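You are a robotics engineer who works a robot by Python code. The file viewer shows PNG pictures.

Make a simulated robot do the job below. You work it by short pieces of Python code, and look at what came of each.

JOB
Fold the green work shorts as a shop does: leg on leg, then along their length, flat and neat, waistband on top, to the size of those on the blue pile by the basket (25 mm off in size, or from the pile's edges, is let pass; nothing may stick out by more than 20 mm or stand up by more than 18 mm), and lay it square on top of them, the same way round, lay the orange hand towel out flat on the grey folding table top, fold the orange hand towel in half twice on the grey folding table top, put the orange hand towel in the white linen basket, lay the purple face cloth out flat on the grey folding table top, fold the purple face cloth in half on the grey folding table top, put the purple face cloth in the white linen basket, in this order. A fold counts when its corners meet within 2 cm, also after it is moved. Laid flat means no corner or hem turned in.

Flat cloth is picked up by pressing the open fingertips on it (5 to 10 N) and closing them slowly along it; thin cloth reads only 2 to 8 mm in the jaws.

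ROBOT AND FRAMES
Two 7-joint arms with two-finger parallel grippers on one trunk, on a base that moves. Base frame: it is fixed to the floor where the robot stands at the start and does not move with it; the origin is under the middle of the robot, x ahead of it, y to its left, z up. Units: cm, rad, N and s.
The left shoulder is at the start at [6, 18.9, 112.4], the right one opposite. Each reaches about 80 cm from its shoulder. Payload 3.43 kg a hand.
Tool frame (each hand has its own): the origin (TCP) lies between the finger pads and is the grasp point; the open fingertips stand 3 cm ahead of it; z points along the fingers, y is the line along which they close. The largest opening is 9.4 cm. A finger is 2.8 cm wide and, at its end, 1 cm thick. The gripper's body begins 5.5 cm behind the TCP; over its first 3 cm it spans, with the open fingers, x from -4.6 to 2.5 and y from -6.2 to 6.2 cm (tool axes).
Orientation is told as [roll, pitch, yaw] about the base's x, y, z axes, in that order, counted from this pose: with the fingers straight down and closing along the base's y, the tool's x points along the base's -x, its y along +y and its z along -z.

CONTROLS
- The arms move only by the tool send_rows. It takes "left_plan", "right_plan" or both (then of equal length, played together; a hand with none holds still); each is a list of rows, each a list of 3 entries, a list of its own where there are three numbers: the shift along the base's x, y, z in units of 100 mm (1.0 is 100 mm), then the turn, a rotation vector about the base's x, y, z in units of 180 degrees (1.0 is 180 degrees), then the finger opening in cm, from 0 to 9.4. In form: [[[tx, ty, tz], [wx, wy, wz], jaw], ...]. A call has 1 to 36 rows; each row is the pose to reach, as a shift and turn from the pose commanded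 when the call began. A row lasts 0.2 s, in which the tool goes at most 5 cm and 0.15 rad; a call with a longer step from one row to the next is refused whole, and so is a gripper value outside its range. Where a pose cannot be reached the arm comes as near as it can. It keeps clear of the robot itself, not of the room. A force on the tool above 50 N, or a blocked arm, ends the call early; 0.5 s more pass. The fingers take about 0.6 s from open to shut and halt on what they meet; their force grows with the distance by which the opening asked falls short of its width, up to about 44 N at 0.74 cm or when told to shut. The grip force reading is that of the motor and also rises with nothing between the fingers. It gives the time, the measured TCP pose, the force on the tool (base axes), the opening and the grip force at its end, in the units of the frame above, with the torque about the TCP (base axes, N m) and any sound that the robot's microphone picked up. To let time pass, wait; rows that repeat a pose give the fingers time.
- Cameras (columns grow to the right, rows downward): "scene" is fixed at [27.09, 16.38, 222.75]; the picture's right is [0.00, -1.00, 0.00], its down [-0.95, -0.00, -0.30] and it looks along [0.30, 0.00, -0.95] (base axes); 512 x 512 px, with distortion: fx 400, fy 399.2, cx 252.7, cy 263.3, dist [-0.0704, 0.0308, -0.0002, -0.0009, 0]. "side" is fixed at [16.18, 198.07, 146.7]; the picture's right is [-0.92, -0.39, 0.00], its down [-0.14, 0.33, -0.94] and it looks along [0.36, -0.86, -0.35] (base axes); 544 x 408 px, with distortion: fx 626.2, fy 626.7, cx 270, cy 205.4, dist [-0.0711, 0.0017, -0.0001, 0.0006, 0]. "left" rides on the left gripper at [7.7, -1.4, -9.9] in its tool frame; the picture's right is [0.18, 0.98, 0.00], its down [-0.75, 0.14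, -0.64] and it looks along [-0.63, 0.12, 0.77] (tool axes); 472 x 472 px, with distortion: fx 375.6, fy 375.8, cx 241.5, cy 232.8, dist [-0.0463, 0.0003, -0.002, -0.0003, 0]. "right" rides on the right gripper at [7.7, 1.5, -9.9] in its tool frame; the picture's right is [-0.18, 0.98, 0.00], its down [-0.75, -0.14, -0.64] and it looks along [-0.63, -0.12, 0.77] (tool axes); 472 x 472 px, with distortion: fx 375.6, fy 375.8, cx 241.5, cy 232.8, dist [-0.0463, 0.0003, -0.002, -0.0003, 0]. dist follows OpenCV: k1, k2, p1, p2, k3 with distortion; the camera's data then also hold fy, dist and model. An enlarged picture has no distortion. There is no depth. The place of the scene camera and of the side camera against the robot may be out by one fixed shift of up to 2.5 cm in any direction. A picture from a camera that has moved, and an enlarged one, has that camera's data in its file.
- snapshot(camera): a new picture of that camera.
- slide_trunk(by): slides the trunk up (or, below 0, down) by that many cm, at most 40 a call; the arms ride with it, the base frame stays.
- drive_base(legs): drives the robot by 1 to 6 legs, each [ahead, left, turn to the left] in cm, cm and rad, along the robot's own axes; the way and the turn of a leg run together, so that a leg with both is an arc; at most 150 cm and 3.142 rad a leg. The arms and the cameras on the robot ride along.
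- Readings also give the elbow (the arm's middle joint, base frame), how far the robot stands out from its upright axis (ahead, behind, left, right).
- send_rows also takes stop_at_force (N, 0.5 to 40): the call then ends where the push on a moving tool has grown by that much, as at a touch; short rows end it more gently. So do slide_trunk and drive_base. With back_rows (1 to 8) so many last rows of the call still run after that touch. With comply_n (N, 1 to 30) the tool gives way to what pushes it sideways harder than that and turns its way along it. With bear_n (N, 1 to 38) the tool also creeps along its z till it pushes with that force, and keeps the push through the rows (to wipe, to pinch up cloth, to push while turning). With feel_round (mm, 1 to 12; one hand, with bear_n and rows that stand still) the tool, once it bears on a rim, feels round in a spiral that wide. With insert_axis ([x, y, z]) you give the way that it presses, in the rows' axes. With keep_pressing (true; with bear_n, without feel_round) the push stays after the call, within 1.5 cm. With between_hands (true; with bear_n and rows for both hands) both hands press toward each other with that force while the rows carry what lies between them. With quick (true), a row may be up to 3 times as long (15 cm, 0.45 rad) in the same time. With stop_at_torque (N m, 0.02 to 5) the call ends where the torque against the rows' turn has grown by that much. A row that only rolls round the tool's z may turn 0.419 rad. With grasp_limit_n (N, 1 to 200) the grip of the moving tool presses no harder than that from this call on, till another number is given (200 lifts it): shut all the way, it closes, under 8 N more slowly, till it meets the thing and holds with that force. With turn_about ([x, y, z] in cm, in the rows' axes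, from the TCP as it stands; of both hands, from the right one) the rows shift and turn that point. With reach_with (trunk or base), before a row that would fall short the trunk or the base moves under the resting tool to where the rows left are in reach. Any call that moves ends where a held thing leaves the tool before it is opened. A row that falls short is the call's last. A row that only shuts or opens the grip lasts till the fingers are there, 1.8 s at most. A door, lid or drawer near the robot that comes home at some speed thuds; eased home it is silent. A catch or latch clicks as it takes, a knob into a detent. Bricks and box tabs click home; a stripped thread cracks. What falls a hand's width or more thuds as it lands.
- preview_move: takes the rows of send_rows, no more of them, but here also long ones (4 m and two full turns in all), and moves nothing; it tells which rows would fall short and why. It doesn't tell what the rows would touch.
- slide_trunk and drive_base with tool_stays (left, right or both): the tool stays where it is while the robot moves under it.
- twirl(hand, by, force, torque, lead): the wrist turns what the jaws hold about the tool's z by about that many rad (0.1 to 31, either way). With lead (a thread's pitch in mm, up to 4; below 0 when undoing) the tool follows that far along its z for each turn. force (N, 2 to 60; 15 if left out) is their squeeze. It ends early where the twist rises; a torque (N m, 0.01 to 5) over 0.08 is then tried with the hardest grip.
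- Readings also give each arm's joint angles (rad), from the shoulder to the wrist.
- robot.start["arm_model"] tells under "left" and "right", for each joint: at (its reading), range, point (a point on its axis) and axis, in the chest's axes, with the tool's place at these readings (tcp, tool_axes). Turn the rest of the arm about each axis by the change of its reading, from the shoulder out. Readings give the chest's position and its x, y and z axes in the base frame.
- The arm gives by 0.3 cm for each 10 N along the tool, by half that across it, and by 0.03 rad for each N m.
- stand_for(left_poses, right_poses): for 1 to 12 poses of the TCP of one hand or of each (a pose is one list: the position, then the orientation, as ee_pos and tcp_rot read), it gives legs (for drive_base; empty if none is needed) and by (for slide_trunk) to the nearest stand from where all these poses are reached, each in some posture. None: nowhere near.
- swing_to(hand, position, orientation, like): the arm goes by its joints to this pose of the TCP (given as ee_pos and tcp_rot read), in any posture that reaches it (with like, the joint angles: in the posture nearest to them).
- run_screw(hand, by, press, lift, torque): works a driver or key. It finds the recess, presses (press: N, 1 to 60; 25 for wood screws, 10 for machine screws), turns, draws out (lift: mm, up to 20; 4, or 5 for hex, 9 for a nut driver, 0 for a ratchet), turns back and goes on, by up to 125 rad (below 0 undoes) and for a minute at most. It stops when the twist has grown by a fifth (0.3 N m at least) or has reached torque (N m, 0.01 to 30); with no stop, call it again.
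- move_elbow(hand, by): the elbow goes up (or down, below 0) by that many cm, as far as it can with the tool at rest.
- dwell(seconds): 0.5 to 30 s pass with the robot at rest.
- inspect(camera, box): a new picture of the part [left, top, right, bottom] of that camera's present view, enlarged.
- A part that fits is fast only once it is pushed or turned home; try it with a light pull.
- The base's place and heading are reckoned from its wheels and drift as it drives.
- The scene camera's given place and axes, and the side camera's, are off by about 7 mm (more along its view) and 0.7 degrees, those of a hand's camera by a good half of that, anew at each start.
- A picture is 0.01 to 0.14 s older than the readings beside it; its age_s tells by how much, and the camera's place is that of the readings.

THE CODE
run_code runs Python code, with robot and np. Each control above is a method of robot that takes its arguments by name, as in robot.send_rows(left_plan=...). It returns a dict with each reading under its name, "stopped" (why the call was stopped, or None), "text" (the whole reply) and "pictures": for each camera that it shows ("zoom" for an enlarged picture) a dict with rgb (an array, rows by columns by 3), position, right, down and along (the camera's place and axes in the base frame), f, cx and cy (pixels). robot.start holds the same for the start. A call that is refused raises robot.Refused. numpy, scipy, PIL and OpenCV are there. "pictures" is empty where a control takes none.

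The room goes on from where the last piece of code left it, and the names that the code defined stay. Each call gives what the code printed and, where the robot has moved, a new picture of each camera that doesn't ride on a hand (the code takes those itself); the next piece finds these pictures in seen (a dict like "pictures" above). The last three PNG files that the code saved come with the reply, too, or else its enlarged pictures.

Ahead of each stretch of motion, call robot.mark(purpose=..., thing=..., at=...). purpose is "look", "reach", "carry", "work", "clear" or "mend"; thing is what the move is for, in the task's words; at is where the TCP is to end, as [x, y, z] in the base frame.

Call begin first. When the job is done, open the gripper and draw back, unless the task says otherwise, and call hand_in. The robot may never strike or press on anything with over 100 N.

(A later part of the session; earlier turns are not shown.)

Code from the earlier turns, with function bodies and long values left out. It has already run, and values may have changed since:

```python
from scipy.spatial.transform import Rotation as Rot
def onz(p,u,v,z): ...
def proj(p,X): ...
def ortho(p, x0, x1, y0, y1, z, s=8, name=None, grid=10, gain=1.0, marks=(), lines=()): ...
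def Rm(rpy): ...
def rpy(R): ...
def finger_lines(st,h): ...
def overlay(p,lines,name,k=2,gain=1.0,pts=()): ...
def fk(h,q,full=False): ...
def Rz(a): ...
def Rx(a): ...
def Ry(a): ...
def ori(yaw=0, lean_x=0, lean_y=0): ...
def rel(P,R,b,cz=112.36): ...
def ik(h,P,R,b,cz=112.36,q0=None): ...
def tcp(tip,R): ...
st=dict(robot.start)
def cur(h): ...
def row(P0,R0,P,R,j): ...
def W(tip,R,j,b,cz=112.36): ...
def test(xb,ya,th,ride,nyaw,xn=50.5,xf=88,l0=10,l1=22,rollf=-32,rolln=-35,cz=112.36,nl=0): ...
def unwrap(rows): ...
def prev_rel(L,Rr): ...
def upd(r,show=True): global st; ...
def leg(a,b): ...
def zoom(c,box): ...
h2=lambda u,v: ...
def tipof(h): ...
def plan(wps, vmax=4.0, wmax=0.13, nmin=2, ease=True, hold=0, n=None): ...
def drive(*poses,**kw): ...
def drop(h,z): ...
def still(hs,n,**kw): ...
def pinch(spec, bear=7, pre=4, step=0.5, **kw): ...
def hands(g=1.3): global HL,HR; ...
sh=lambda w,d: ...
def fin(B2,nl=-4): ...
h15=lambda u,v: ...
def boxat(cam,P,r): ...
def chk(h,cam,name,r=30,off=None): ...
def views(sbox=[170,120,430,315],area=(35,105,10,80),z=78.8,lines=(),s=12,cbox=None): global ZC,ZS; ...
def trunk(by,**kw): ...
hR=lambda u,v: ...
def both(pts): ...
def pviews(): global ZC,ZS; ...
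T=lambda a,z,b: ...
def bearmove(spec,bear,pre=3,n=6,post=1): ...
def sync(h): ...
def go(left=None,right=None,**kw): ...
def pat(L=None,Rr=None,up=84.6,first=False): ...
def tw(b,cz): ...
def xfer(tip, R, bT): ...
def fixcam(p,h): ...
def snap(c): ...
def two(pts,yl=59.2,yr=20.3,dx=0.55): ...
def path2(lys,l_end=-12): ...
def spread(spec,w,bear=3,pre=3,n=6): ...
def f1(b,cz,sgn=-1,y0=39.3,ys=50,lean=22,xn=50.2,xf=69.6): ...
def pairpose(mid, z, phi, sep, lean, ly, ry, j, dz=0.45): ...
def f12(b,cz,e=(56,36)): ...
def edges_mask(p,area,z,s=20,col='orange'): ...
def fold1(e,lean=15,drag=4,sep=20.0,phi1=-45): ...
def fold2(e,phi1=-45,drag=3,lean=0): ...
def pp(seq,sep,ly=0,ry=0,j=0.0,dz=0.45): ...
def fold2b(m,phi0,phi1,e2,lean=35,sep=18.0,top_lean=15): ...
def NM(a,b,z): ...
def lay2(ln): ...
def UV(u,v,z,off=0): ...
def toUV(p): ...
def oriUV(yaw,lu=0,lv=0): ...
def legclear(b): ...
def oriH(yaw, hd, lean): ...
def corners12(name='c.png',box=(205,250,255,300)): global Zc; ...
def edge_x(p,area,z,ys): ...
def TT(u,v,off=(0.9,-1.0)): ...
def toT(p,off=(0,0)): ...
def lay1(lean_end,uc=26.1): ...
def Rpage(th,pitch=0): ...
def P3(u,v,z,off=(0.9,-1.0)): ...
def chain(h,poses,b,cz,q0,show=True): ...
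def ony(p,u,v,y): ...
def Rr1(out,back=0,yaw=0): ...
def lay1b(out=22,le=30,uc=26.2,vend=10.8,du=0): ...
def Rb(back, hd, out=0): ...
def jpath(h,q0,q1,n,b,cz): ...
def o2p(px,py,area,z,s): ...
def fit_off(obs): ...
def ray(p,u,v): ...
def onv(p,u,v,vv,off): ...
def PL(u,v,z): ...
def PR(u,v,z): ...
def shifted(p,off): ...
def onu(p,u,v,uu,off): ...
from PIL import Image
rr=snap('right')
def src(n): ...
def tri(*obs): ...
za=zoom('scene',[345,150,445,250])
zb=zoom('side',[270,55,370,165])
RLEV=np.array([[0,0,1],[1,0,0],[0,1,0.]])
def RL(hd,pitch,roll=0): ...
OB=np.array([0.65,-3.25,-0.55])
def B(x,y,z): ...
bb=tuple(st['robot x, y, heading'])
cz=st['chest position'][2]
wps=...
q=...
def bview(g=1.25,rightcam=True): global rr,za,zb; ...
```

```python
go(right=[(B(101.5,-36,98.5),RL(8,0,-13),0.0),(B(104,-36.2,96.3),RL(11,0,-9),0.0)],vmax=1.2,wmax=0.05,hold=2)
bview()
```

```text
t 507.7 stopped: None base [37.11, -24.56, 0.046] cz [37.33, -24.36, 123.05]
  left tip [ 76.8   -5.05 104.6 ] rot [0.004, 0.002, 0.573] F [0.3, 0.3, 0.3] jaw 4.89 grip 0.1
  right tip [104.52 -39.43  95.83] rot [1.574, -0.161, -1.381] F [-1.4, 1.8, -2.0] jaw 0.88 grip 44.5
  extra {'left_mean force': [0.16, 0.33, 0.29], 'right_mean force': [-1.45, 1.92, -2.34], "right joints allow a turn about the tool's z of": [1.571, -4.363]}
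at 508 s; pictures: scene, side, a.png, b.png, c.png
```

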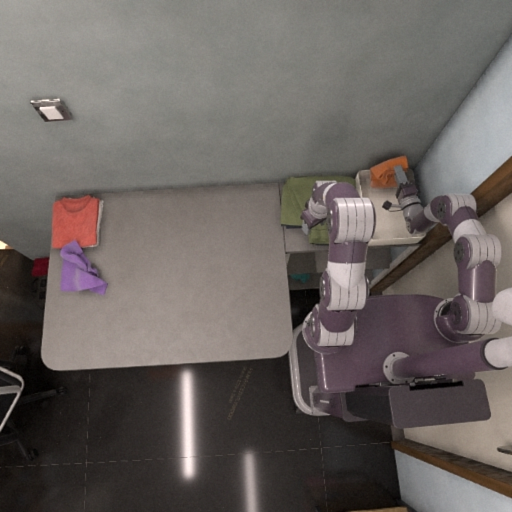

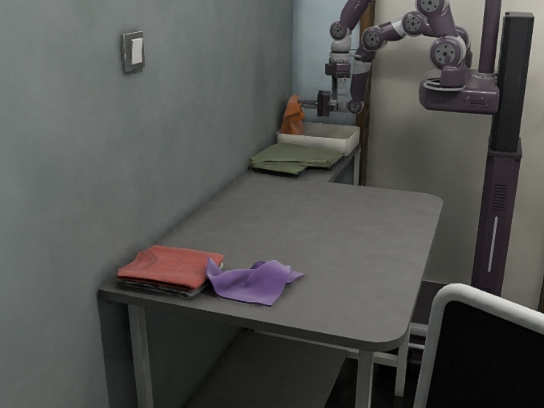

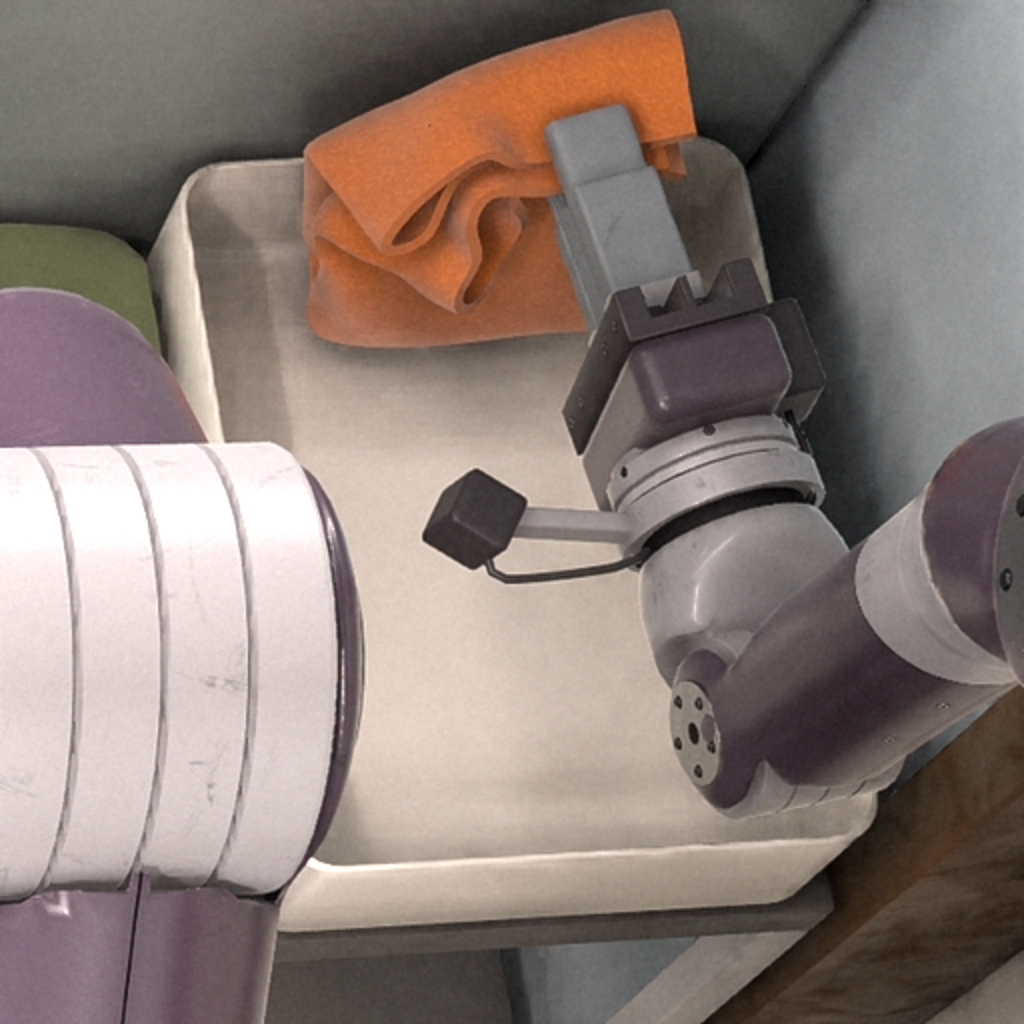

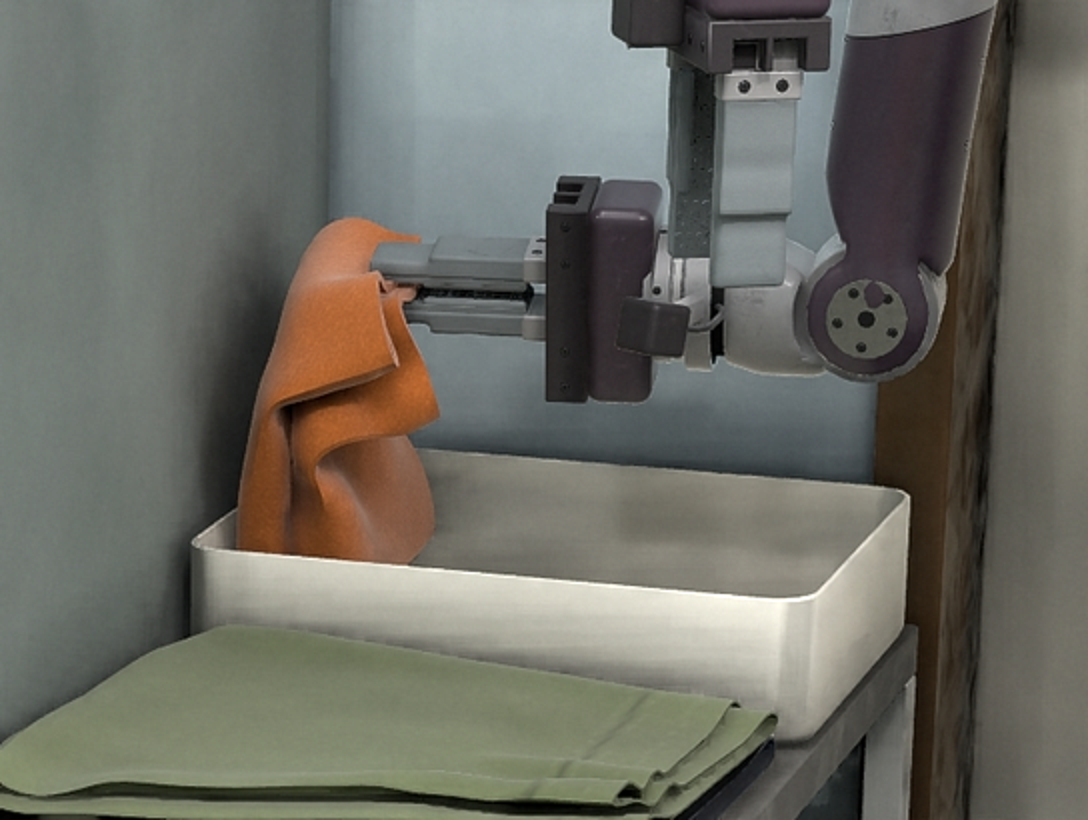

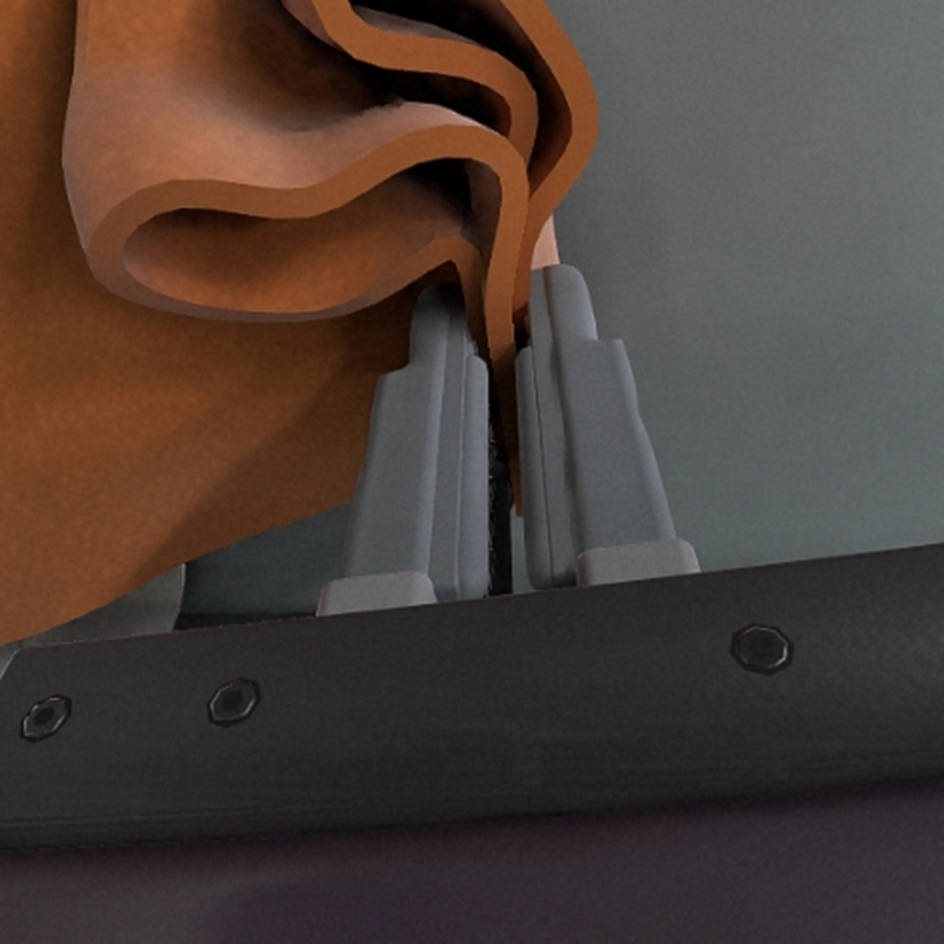

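```python
for (u,v,z) in [(312,325,79.7),(400,347,80),(585,331,81.5),(312,262,80.5)]: print(onz(za,u/2,v/2,z))
for y in (-42,-43,-44): P=ony(zb,435/2,520/2,y); print('BR',P,np.array(proj(za,P))*2)
print('floor corners',onz(za,215/2,240/2,78.7),onz(za,345/2,790/2,78.7),onz(za,830/2,765/2,78.7))
print('near rim',onz(za,330/2,866/2,86),onz(za,600/2,853/2,86),onz(za,850/2,836/2,86),onz(za,876/2,800/2,86),onz(za,748/2,175/2,86))
```

```text
[105.35 -31.09  79.7 ]
[104.22 -34.4   80.  ]
[104.14 -41.22  81.5 ]
[107.73 -31.06  80.5 ]
BR [102.3 -42.   83.7] [630.18 345.89]
BR [102.66 -43.    83.43] [652.49 340.96]
BR [103.02 -44.    83.17] [674.69 336.05]
floor corners [109.73 -27.82  78.7 ] [ 85.78 -30.95  78.7 ] [ 86.89 -49.84  78.7 ]
near rim [ 79.82 -27.74  86.  ] [ 80.37 -37.65  86.  ] [ 81.06 -46.86  86.  ] [ 82.48 -48.    86.  ] [108.45 -46.41  86.  ]
at 508 s; pictures: none, as the robot has not moved
```

```python
go(right=[(B(103.3,-36.8,93.2),RL(9,0,-2),0.0),(B(99.5,-37.8,91.8),RL(6,10,0),0.0),(B(96,-38.8,90.3),RL(4,22,0),0.0)],vmax=1.2,wmax=0.06,hold=1)
bview()
```

```text
t 510.6 stopped: None base [37.11, -24.57, 0.046] cz [37.31, -24.36, 123.05]
  left tip [ 76.8   -5.04 104.59] rot [0.004, 0.002, 0.573] F [0.1, 0.5, 0.5] jaw 4.89 grip 0.1
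  right tip [ 96.53 -42.03  89.9 ] rot [1.191, 0.006, -1.501] F [-0.7, 1.4, -1.9] jaw 0.88 grip 43.8
  extra {"right joints allow a turn about the tool's z of": [1.396, -4.538]}
at 511 s; pictures: scene, side, a.png, b.png, c.png
```

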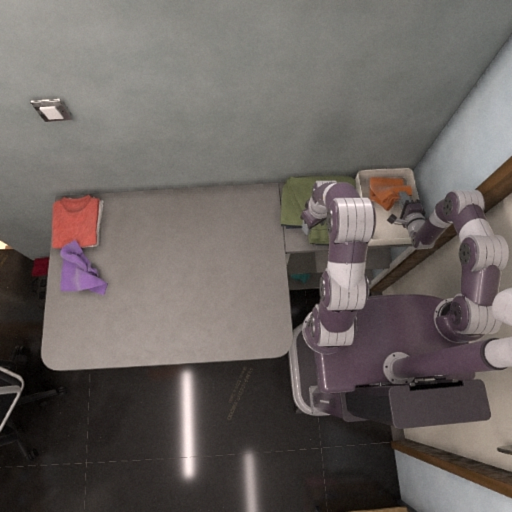

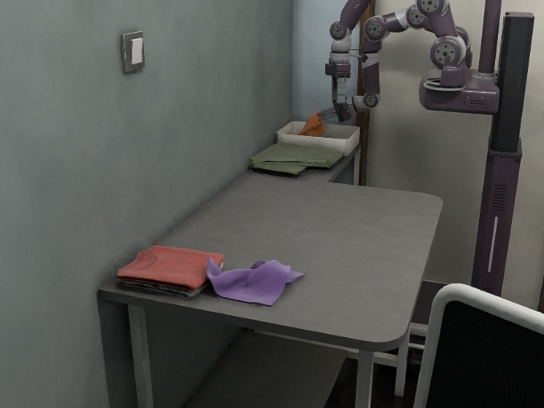

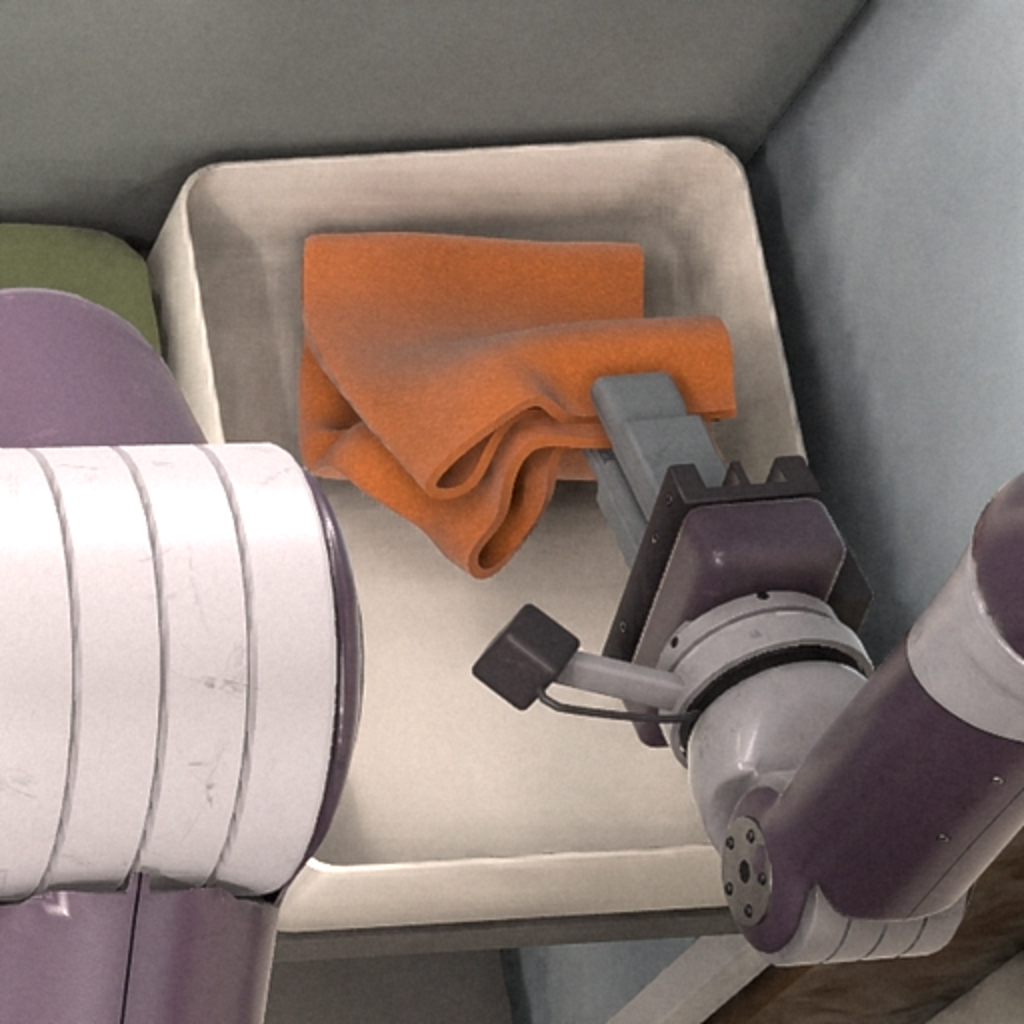

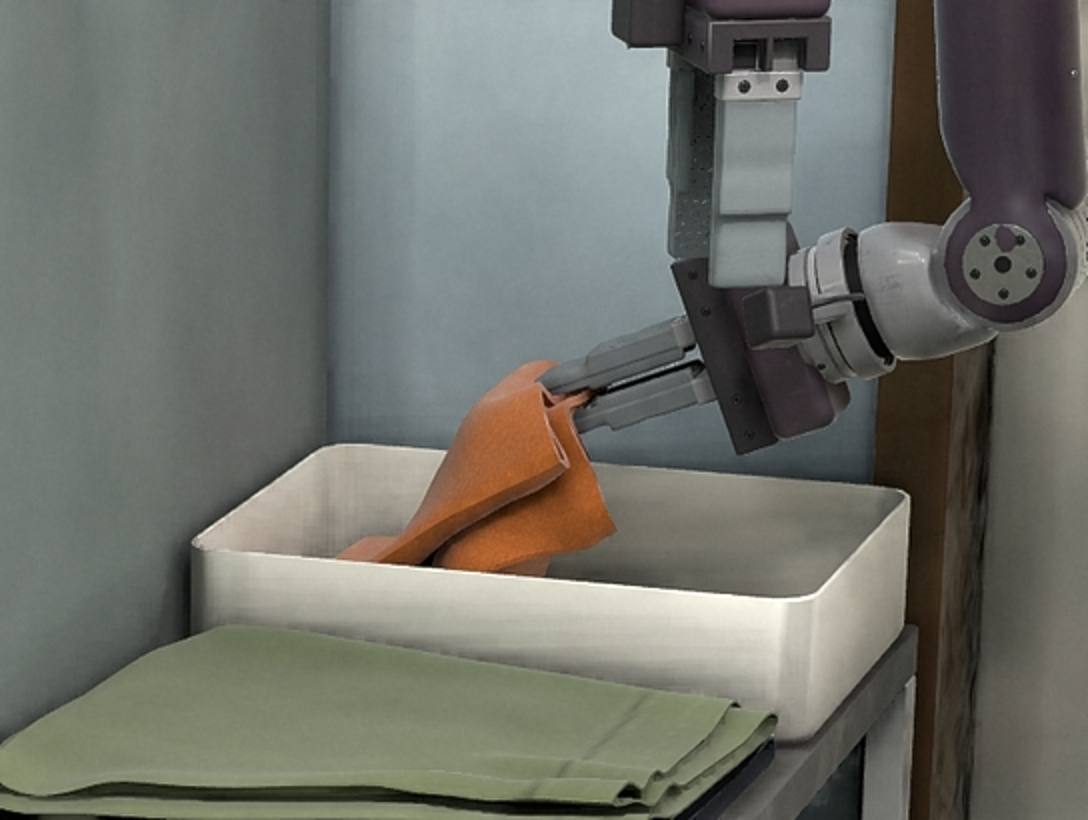

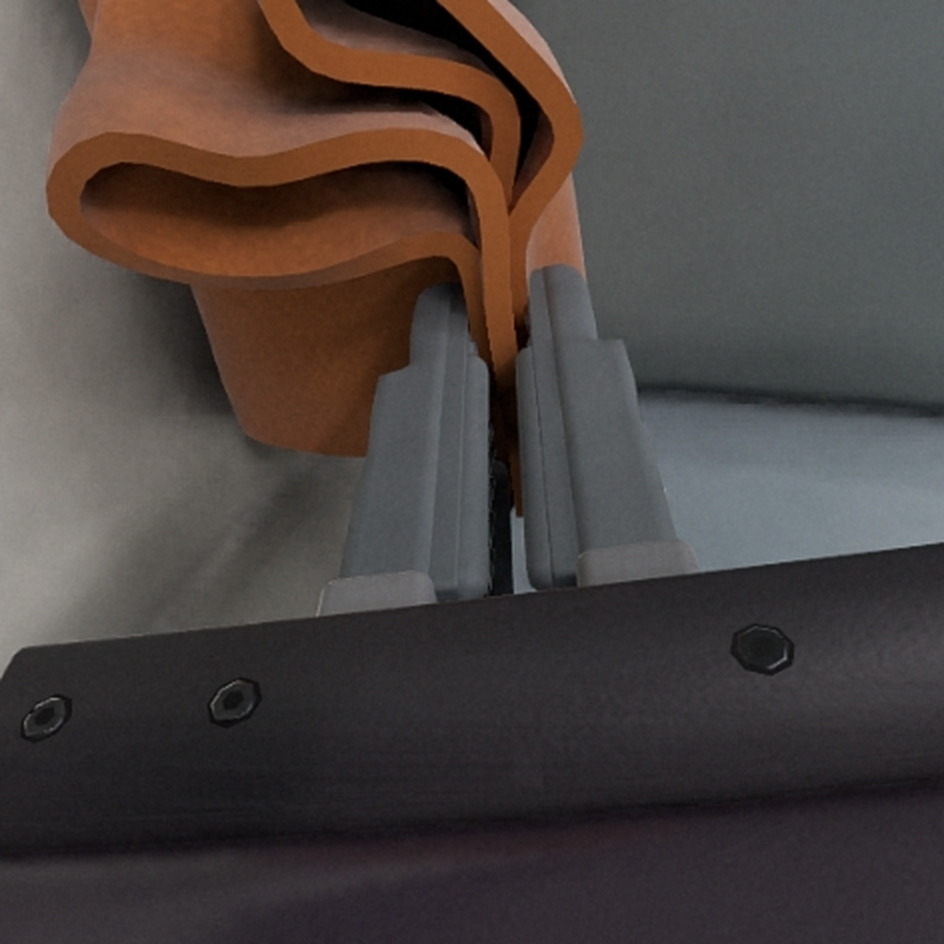

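```python
for (u,v,z) in [(305,242,80.8),(470,236,80.8),(643,247,80.8),(300,440,80.0),(643,315,80.8)]: print(onz(za,u/2,v/2,z))
print('lowpair end',tri((za,482/2,577/2),(zb,614/2,533/2)),'upper',tri((za,437/2,497/2),(zb,567/2,470/2)))
print('tip',tri((za,592/2,385/2),(zb,540/2,385/2)), tipof('right'))
```

```text
[108.45 -30.76  80.8 ]
[108.74 -37.37  80.8 ]
[108.27 -44.22  80.8 ]
[100.11 -30.07  80.  ]
[105.24 -43.88  80.8 ]
lowpair end (array([ 91.07, -34.45,  86.  ]), [0.3, 0.3]) upper (array([ 92.62, -31.86,  89.43]), [0.34, 0.34])
tip (array([ 95.77, -36.94,  92.08]), [0.37, 0.37]) [ 96.53 -42.03  89.9 ]
at 511 s; pictures: none, as the robot has not moved
```

```python
OB=np.array([0.8,-3.4,-0.6])
go(right=[(B(92.3,-39.5,87.5),RL(2,42,4),0.0),(B(89.8,-40,84.5),RL(1,60,3),0.0),(B(88.5,-40.1,81.7),RL(0.5,70,0),0.0)],vmax=1.2,wmax=0.075,hold=1)
bview()
```

```text
t 514.0 stopped: None base [37.11, -24.57, 0.046] cz [37.32, -24.35, 123.05]
  left tip [ 76.8   -5.04 104.6 ] rot [0.004, 0.002, 0.573] F [0.3, 0.5, 0.2] jaw 4.89 grip 0.0
  right tip [ 89.14 -43.43  81.25] rot [0.354, -0.004, -1.566] F [0.1, 0.0, -0.4] jaw 0.88 grip 44.2
  extra {"right joints allow a turn about the tool's z of": [1.396, -4.538]}
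at 514 s; pictures: scene, side, a.png, b.png, c.png
```

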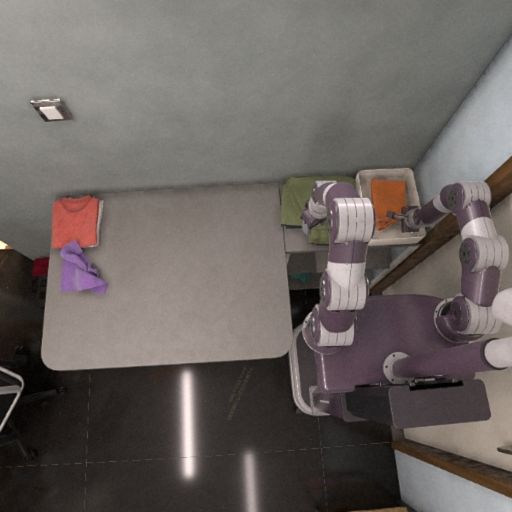

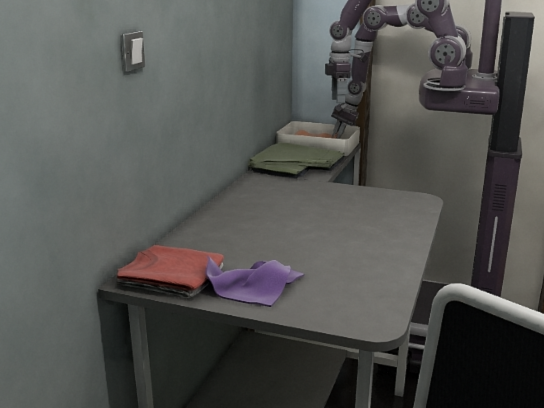

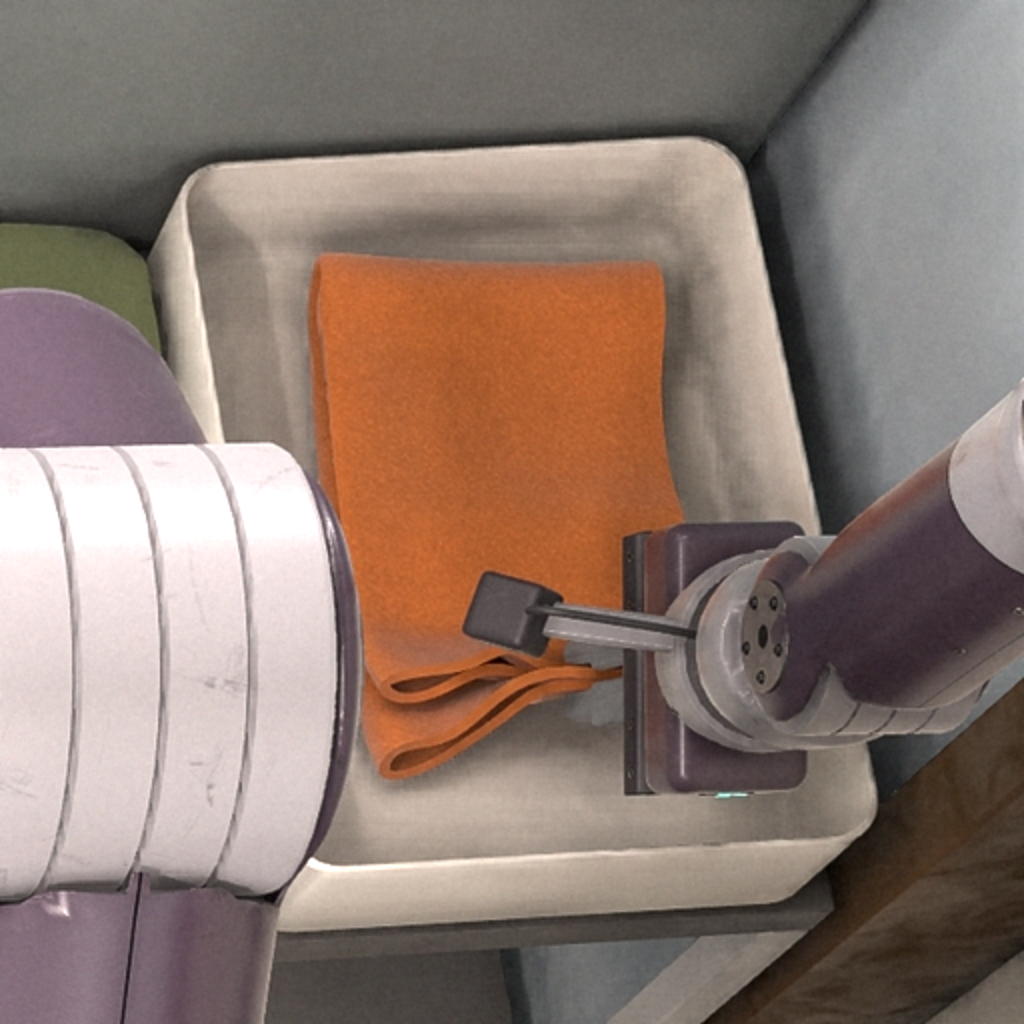

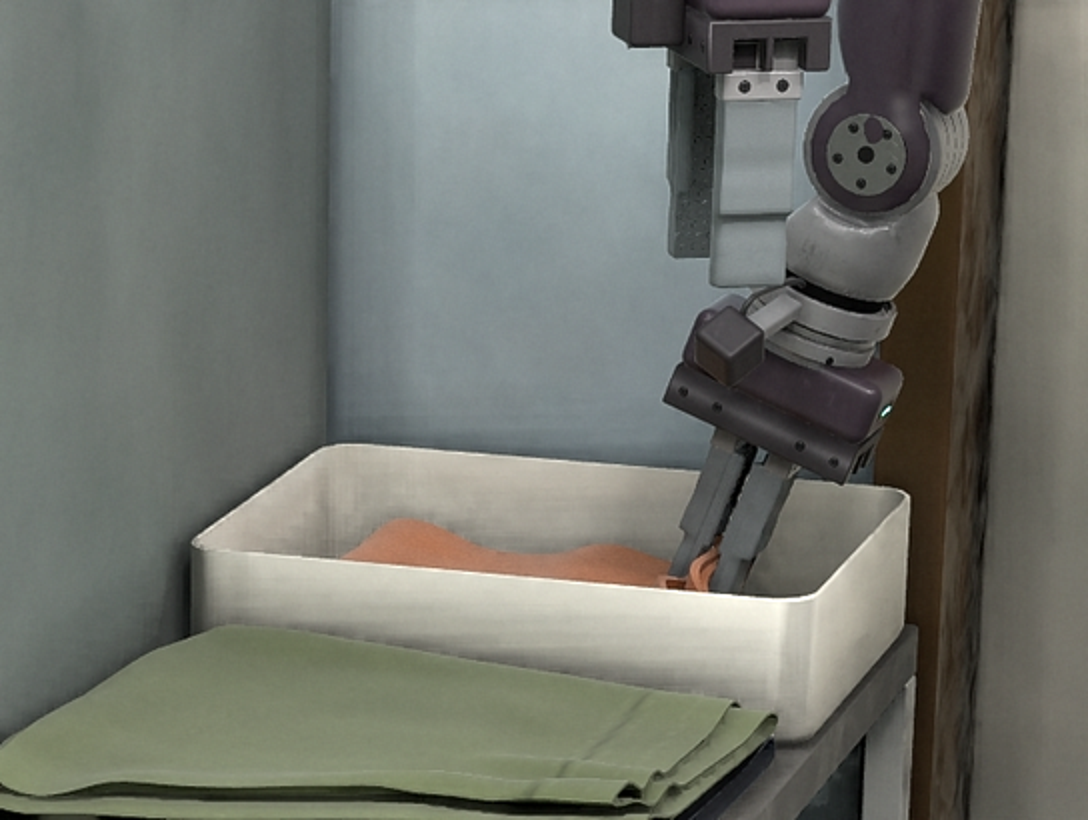

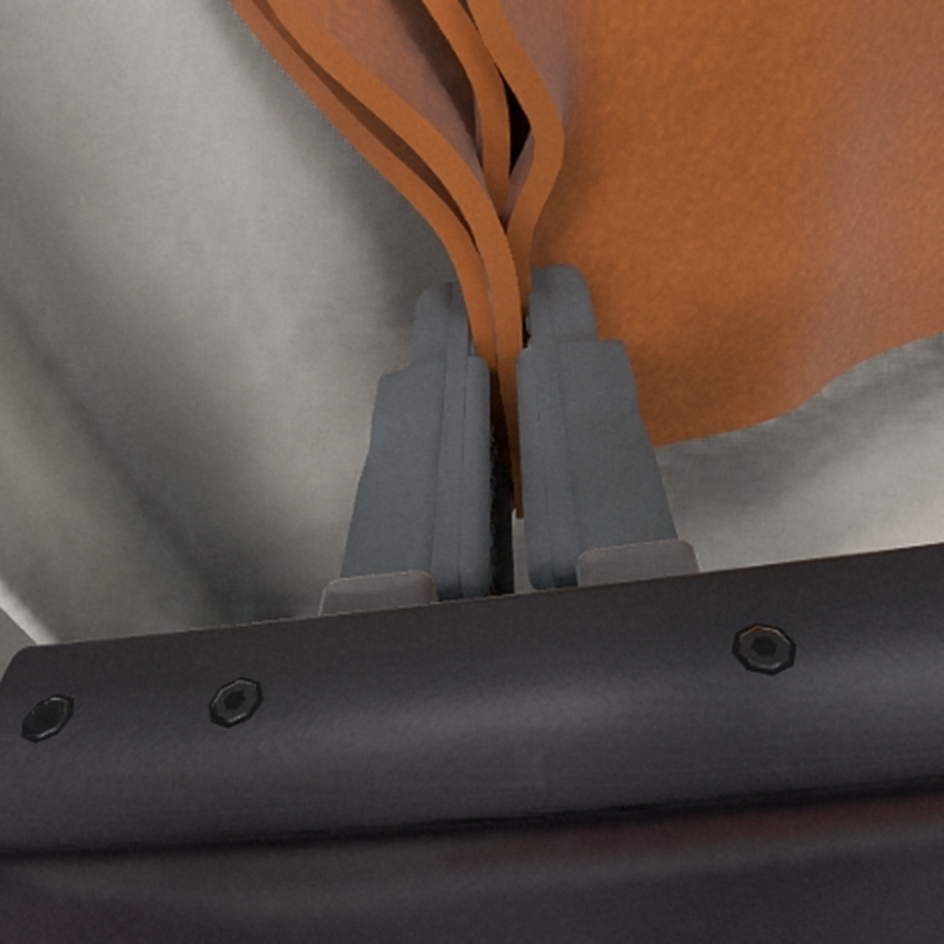

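```python
z1=zoom('scene',[372,198,412,238]); z2=zoom('side',[296,118,346,143]); z3=zoom('scene',[366,174,416,234])
overlay(z1,[],'a.png',k=2,gain=1.4); overlay(z2,[],'b.png',k=2,gain=1.7)
ortho(z3,82,112,-48,-26,80.3,s=34,name='c.png',grid=2,gain=1.4)
```

```text
at 514 s; pictures: a.png, b.png, c.png
```

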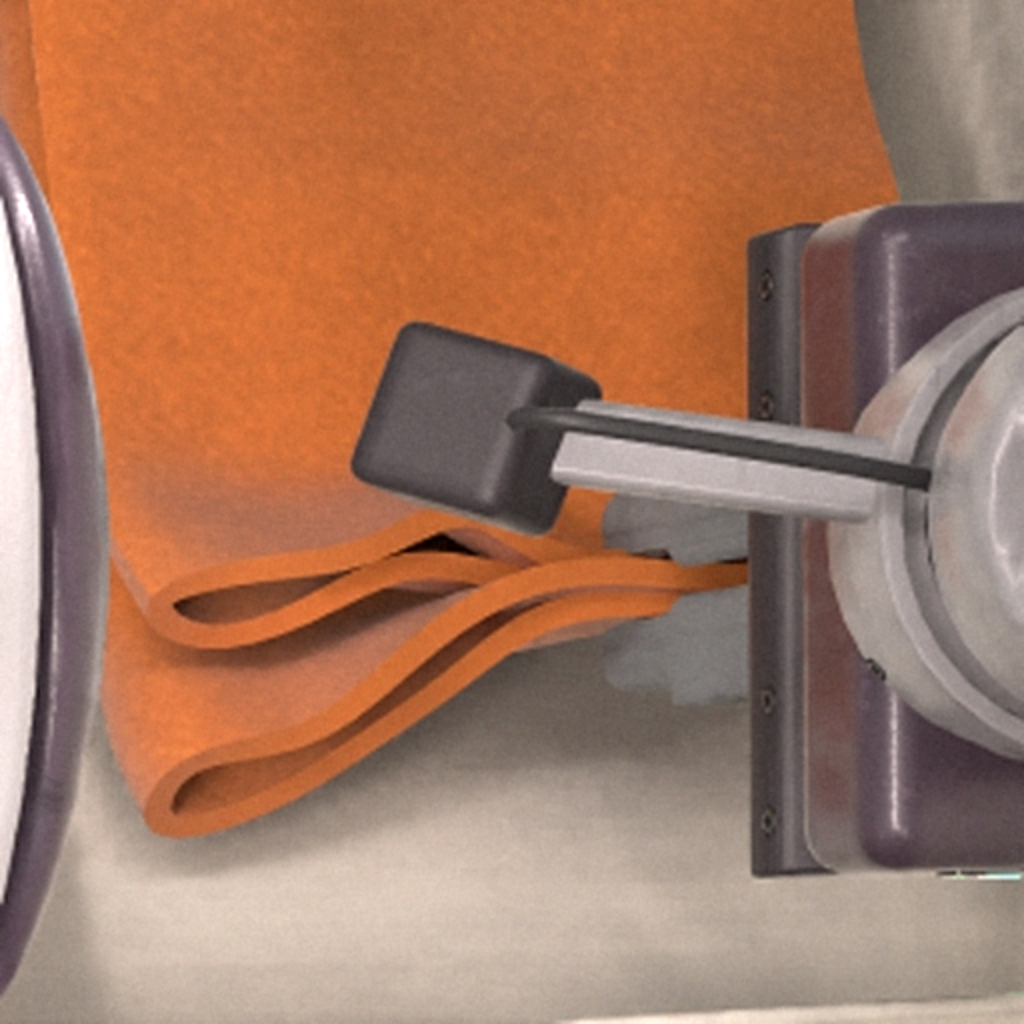

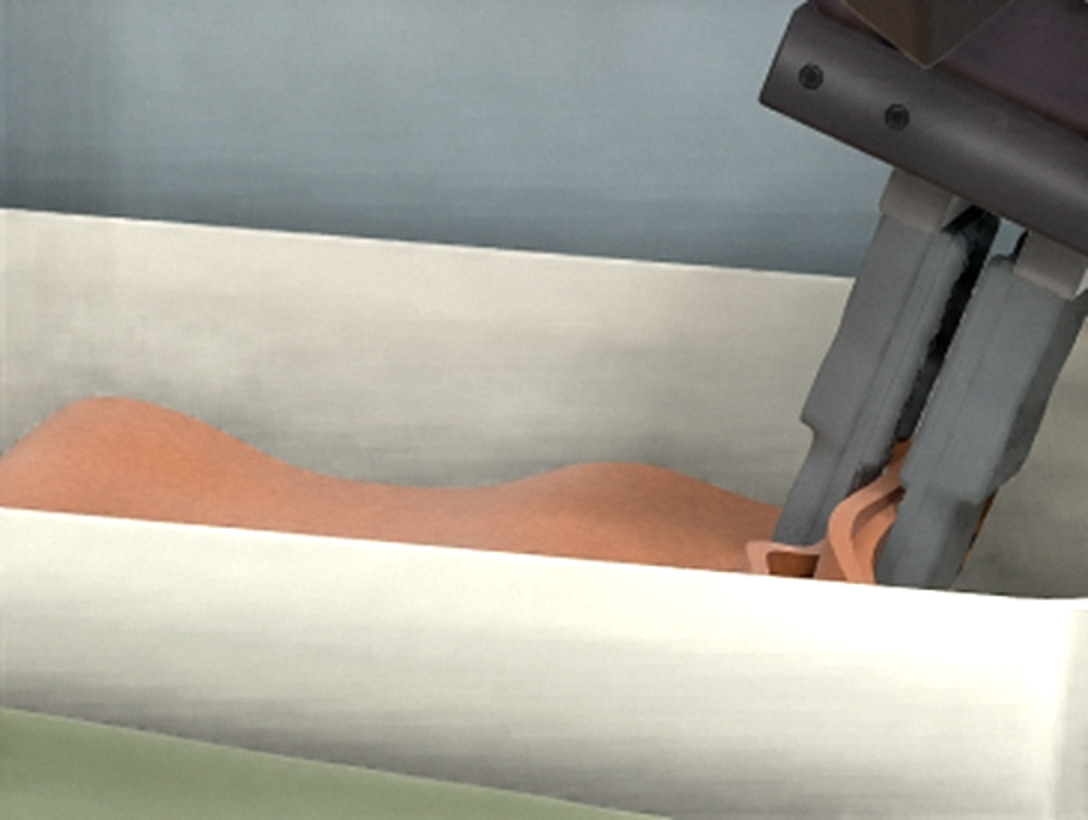

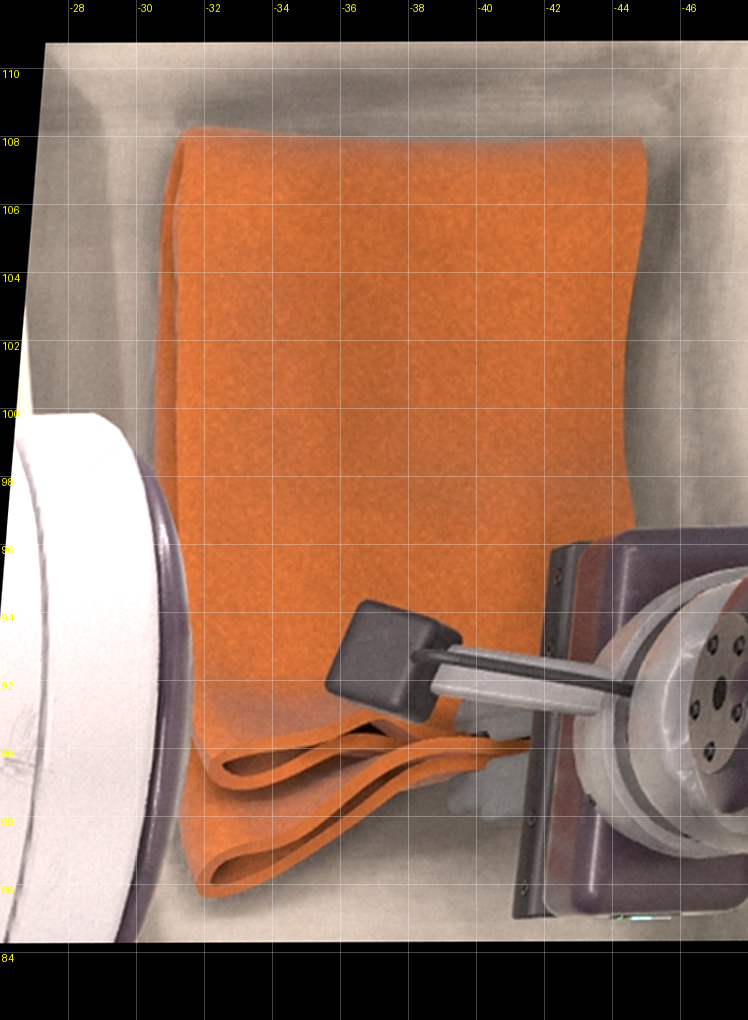

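```python
for zz in (82,83,84,85):
    P=onz(z1,165/2,612/2,zz); print(zz,P,np.array(proj(z2,P))*2)
for zz in (80,81,82):
    P=onz(z1,165/2,812/2,zz); print('low',zz,P,np.array(proj(z2,P))*2)
P=onz(z1,440/2,520/2,82.5); print('top wave',P,np.array(proj(z2,P))*2)
for (u,v) in [(105,398),(250,447),(430,488),(610,463),(775,505)]: print(ony(z2,u/2,v/2,-44.1))
```

```text
82 [ 88.63 -31.84  82.  ] [697.03 688.99]
83 [ 88.2 -31.5  83. ] [715.98 642.56]
84 [ 87.76 -31.16  84.  ] [735.04 595.82]
85 [ 87.32 -30.81  85.  ] [754.24 548.78]
low 80 [ 86.14 -32.22  80.  ] [830.45 804.48]
low 81 [ 85.72 -31.87  81.  ] [848.61 758.28]
low 82 [ 85.31 -31.53  82.  ] [866.9  711.79]
top wave [ 89.97 -36.05  82.5 ] [699.59 600.7 ]
[104.68 -44.1   83.08]
[101.68 -44.1   82.4 ]
[ 97.99 -44.1   81.95]
[ 94.38 -44.1   82.8 ]
[ 91.07 -44.1   82.31]
at 514 s; pictures: none, as the robot has not moved
```

```python
robot.mark(purpose='clear',thing='orange hand towel',at=list(B(87,-38.5,95)))
R70=RL(0.5,70,0)
go(right=[(B(88.4,-40.1,81.8),R70,3.0),(B(88.2,-40.1,82.2),R70,5.4),(B(87.6,-40.1,85.5),RL(0.5,72,0),5.4),(B(87,-38.5,92),RL(0.5,76,0),5.4)],n=14,hold=1)
bview()
```

```text
t 517.5 stopped: None base [37.11, -24.57, 0.046] cz [37.3, -24.35, 123.05]
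  left tip [ 76.81  -5.03 104.59] rot [0.004, 0.002, 0.573] F [0.2, 0.2, 0.3] jaw 4.89 grip 0.0
  right tip [ 87.65 -41.82  91.55] rot [0.248, 0.002, -1.56] F [0.0, -0.2, -0.3] jaw 5.38 grip 0.1
  extra {"right joints allow a turn about the tool's z of": [1.396, -5.411]}
at 518 s; pictures: scene, side, a.png, b.png, c.png
```

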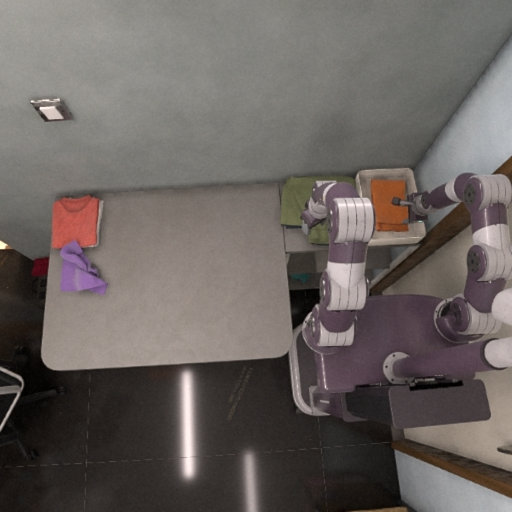

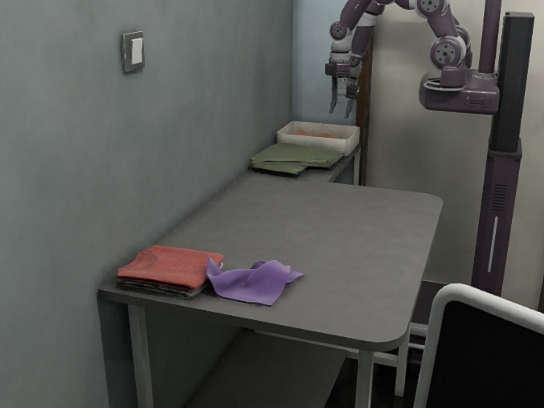

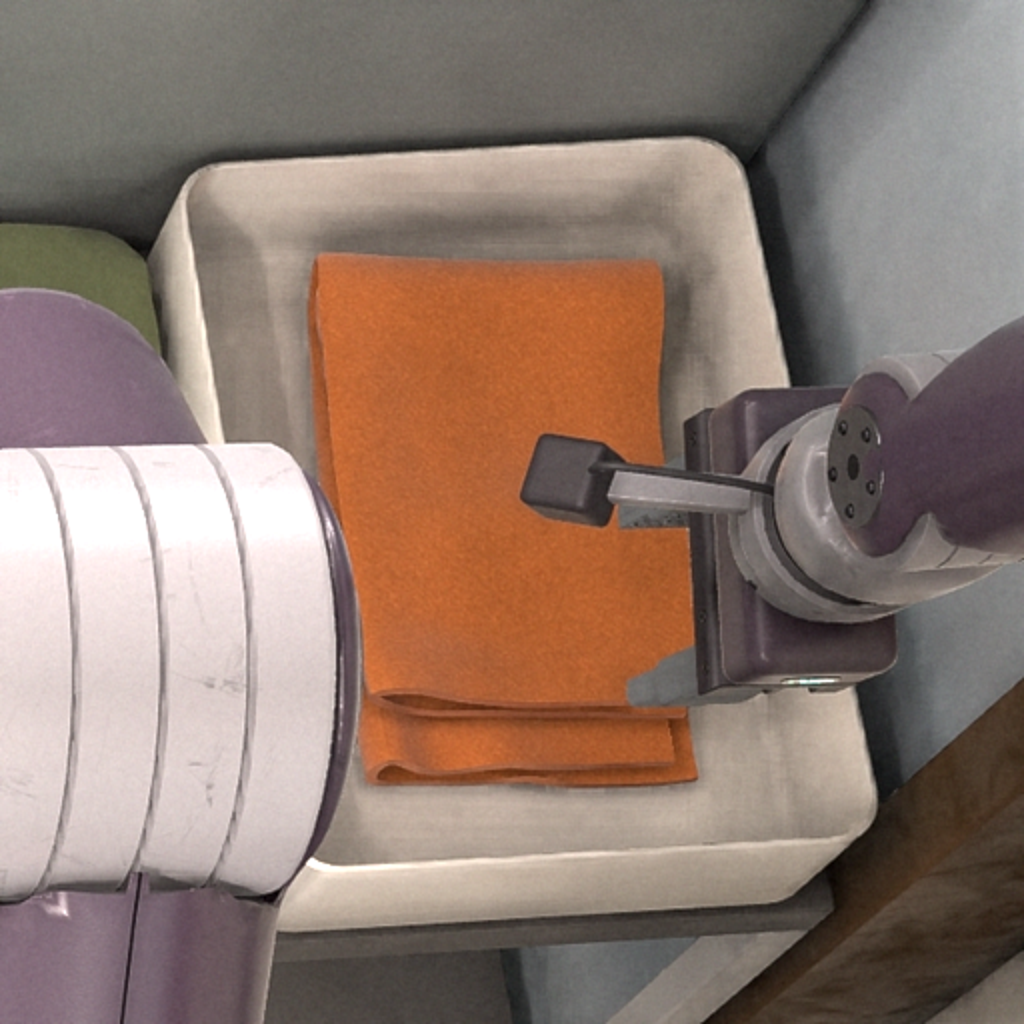

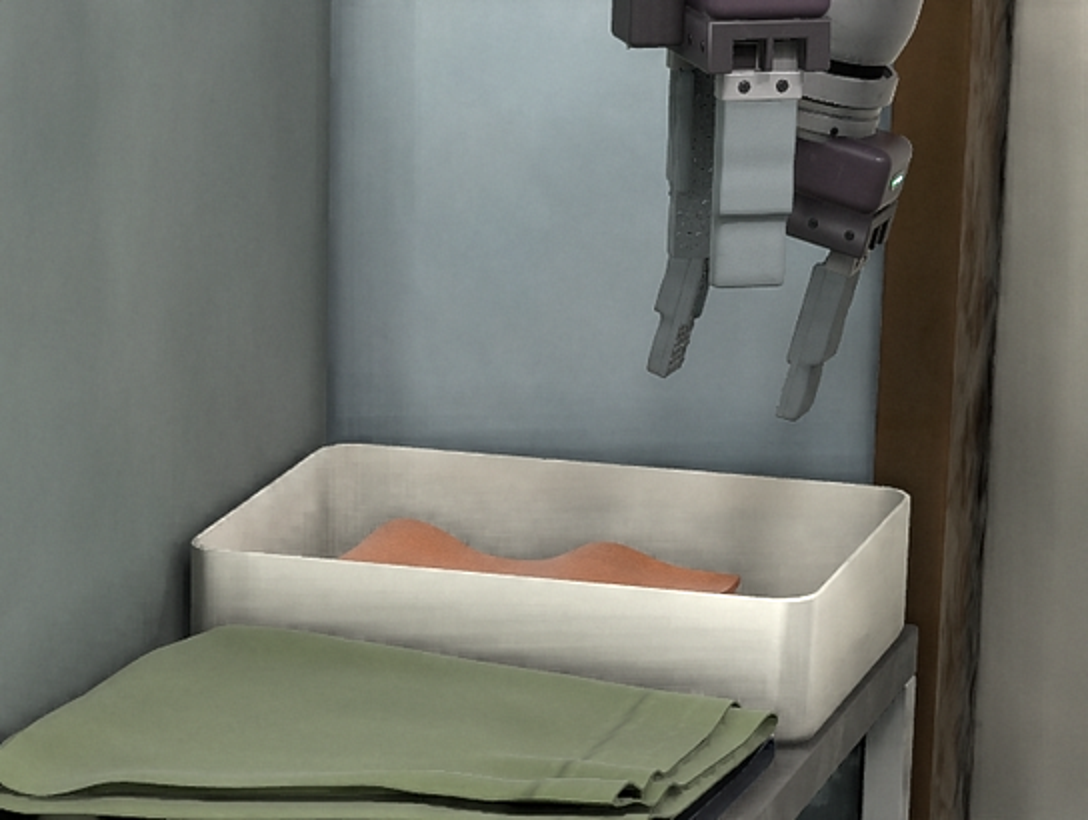

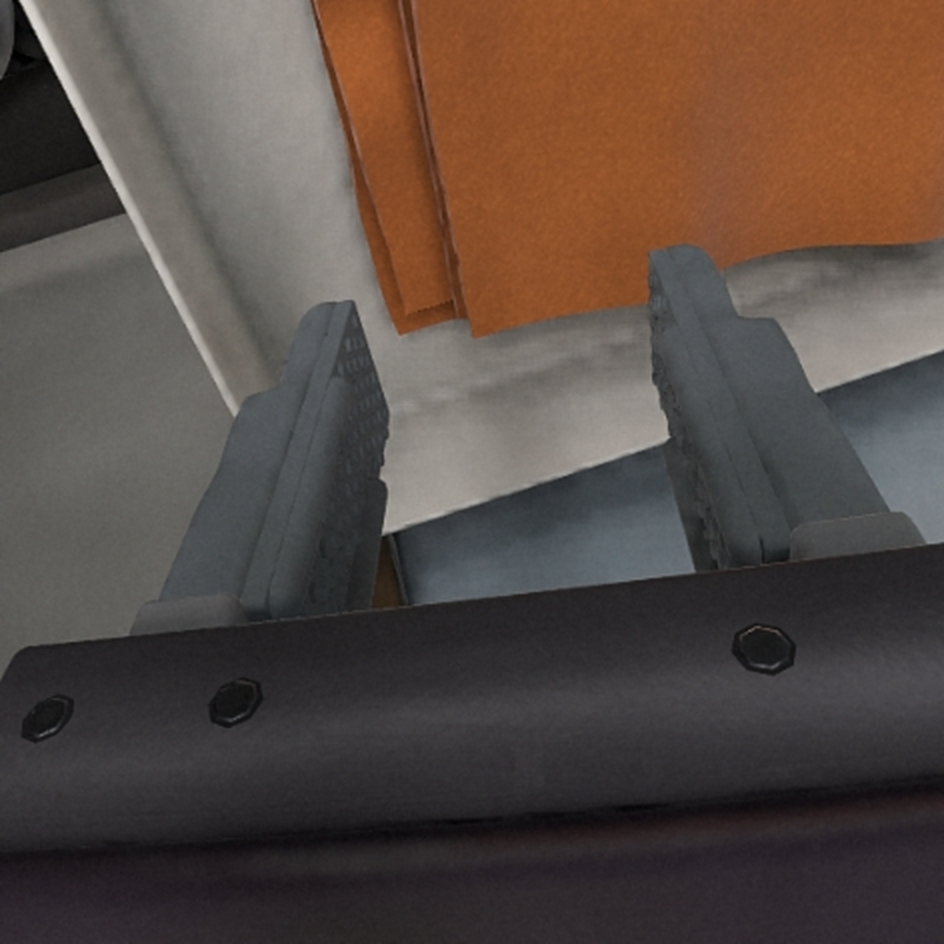

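```python
z1=zoom('scene',[392,216,412,236]); h1=zoom('right',[170,110,270,210]); z4=zoom('scene',[372,216,392,236])
overlay(z1,[],'a.png',k=2,gain=1.5); overlay(h1,[],'b.png',k=2,gain=1.7); overlay(z4,[],'c.png',k=2,gain=1.5)
print(h1['rgb'].shape, h1['position'], h1['along'])
```

```text
(472, 472, 3) [ 85.82 -34.06 104.53] [ 0.08 -0.63 -0.77]
at 518 s; pictures: a.png, b.png, c.png
```

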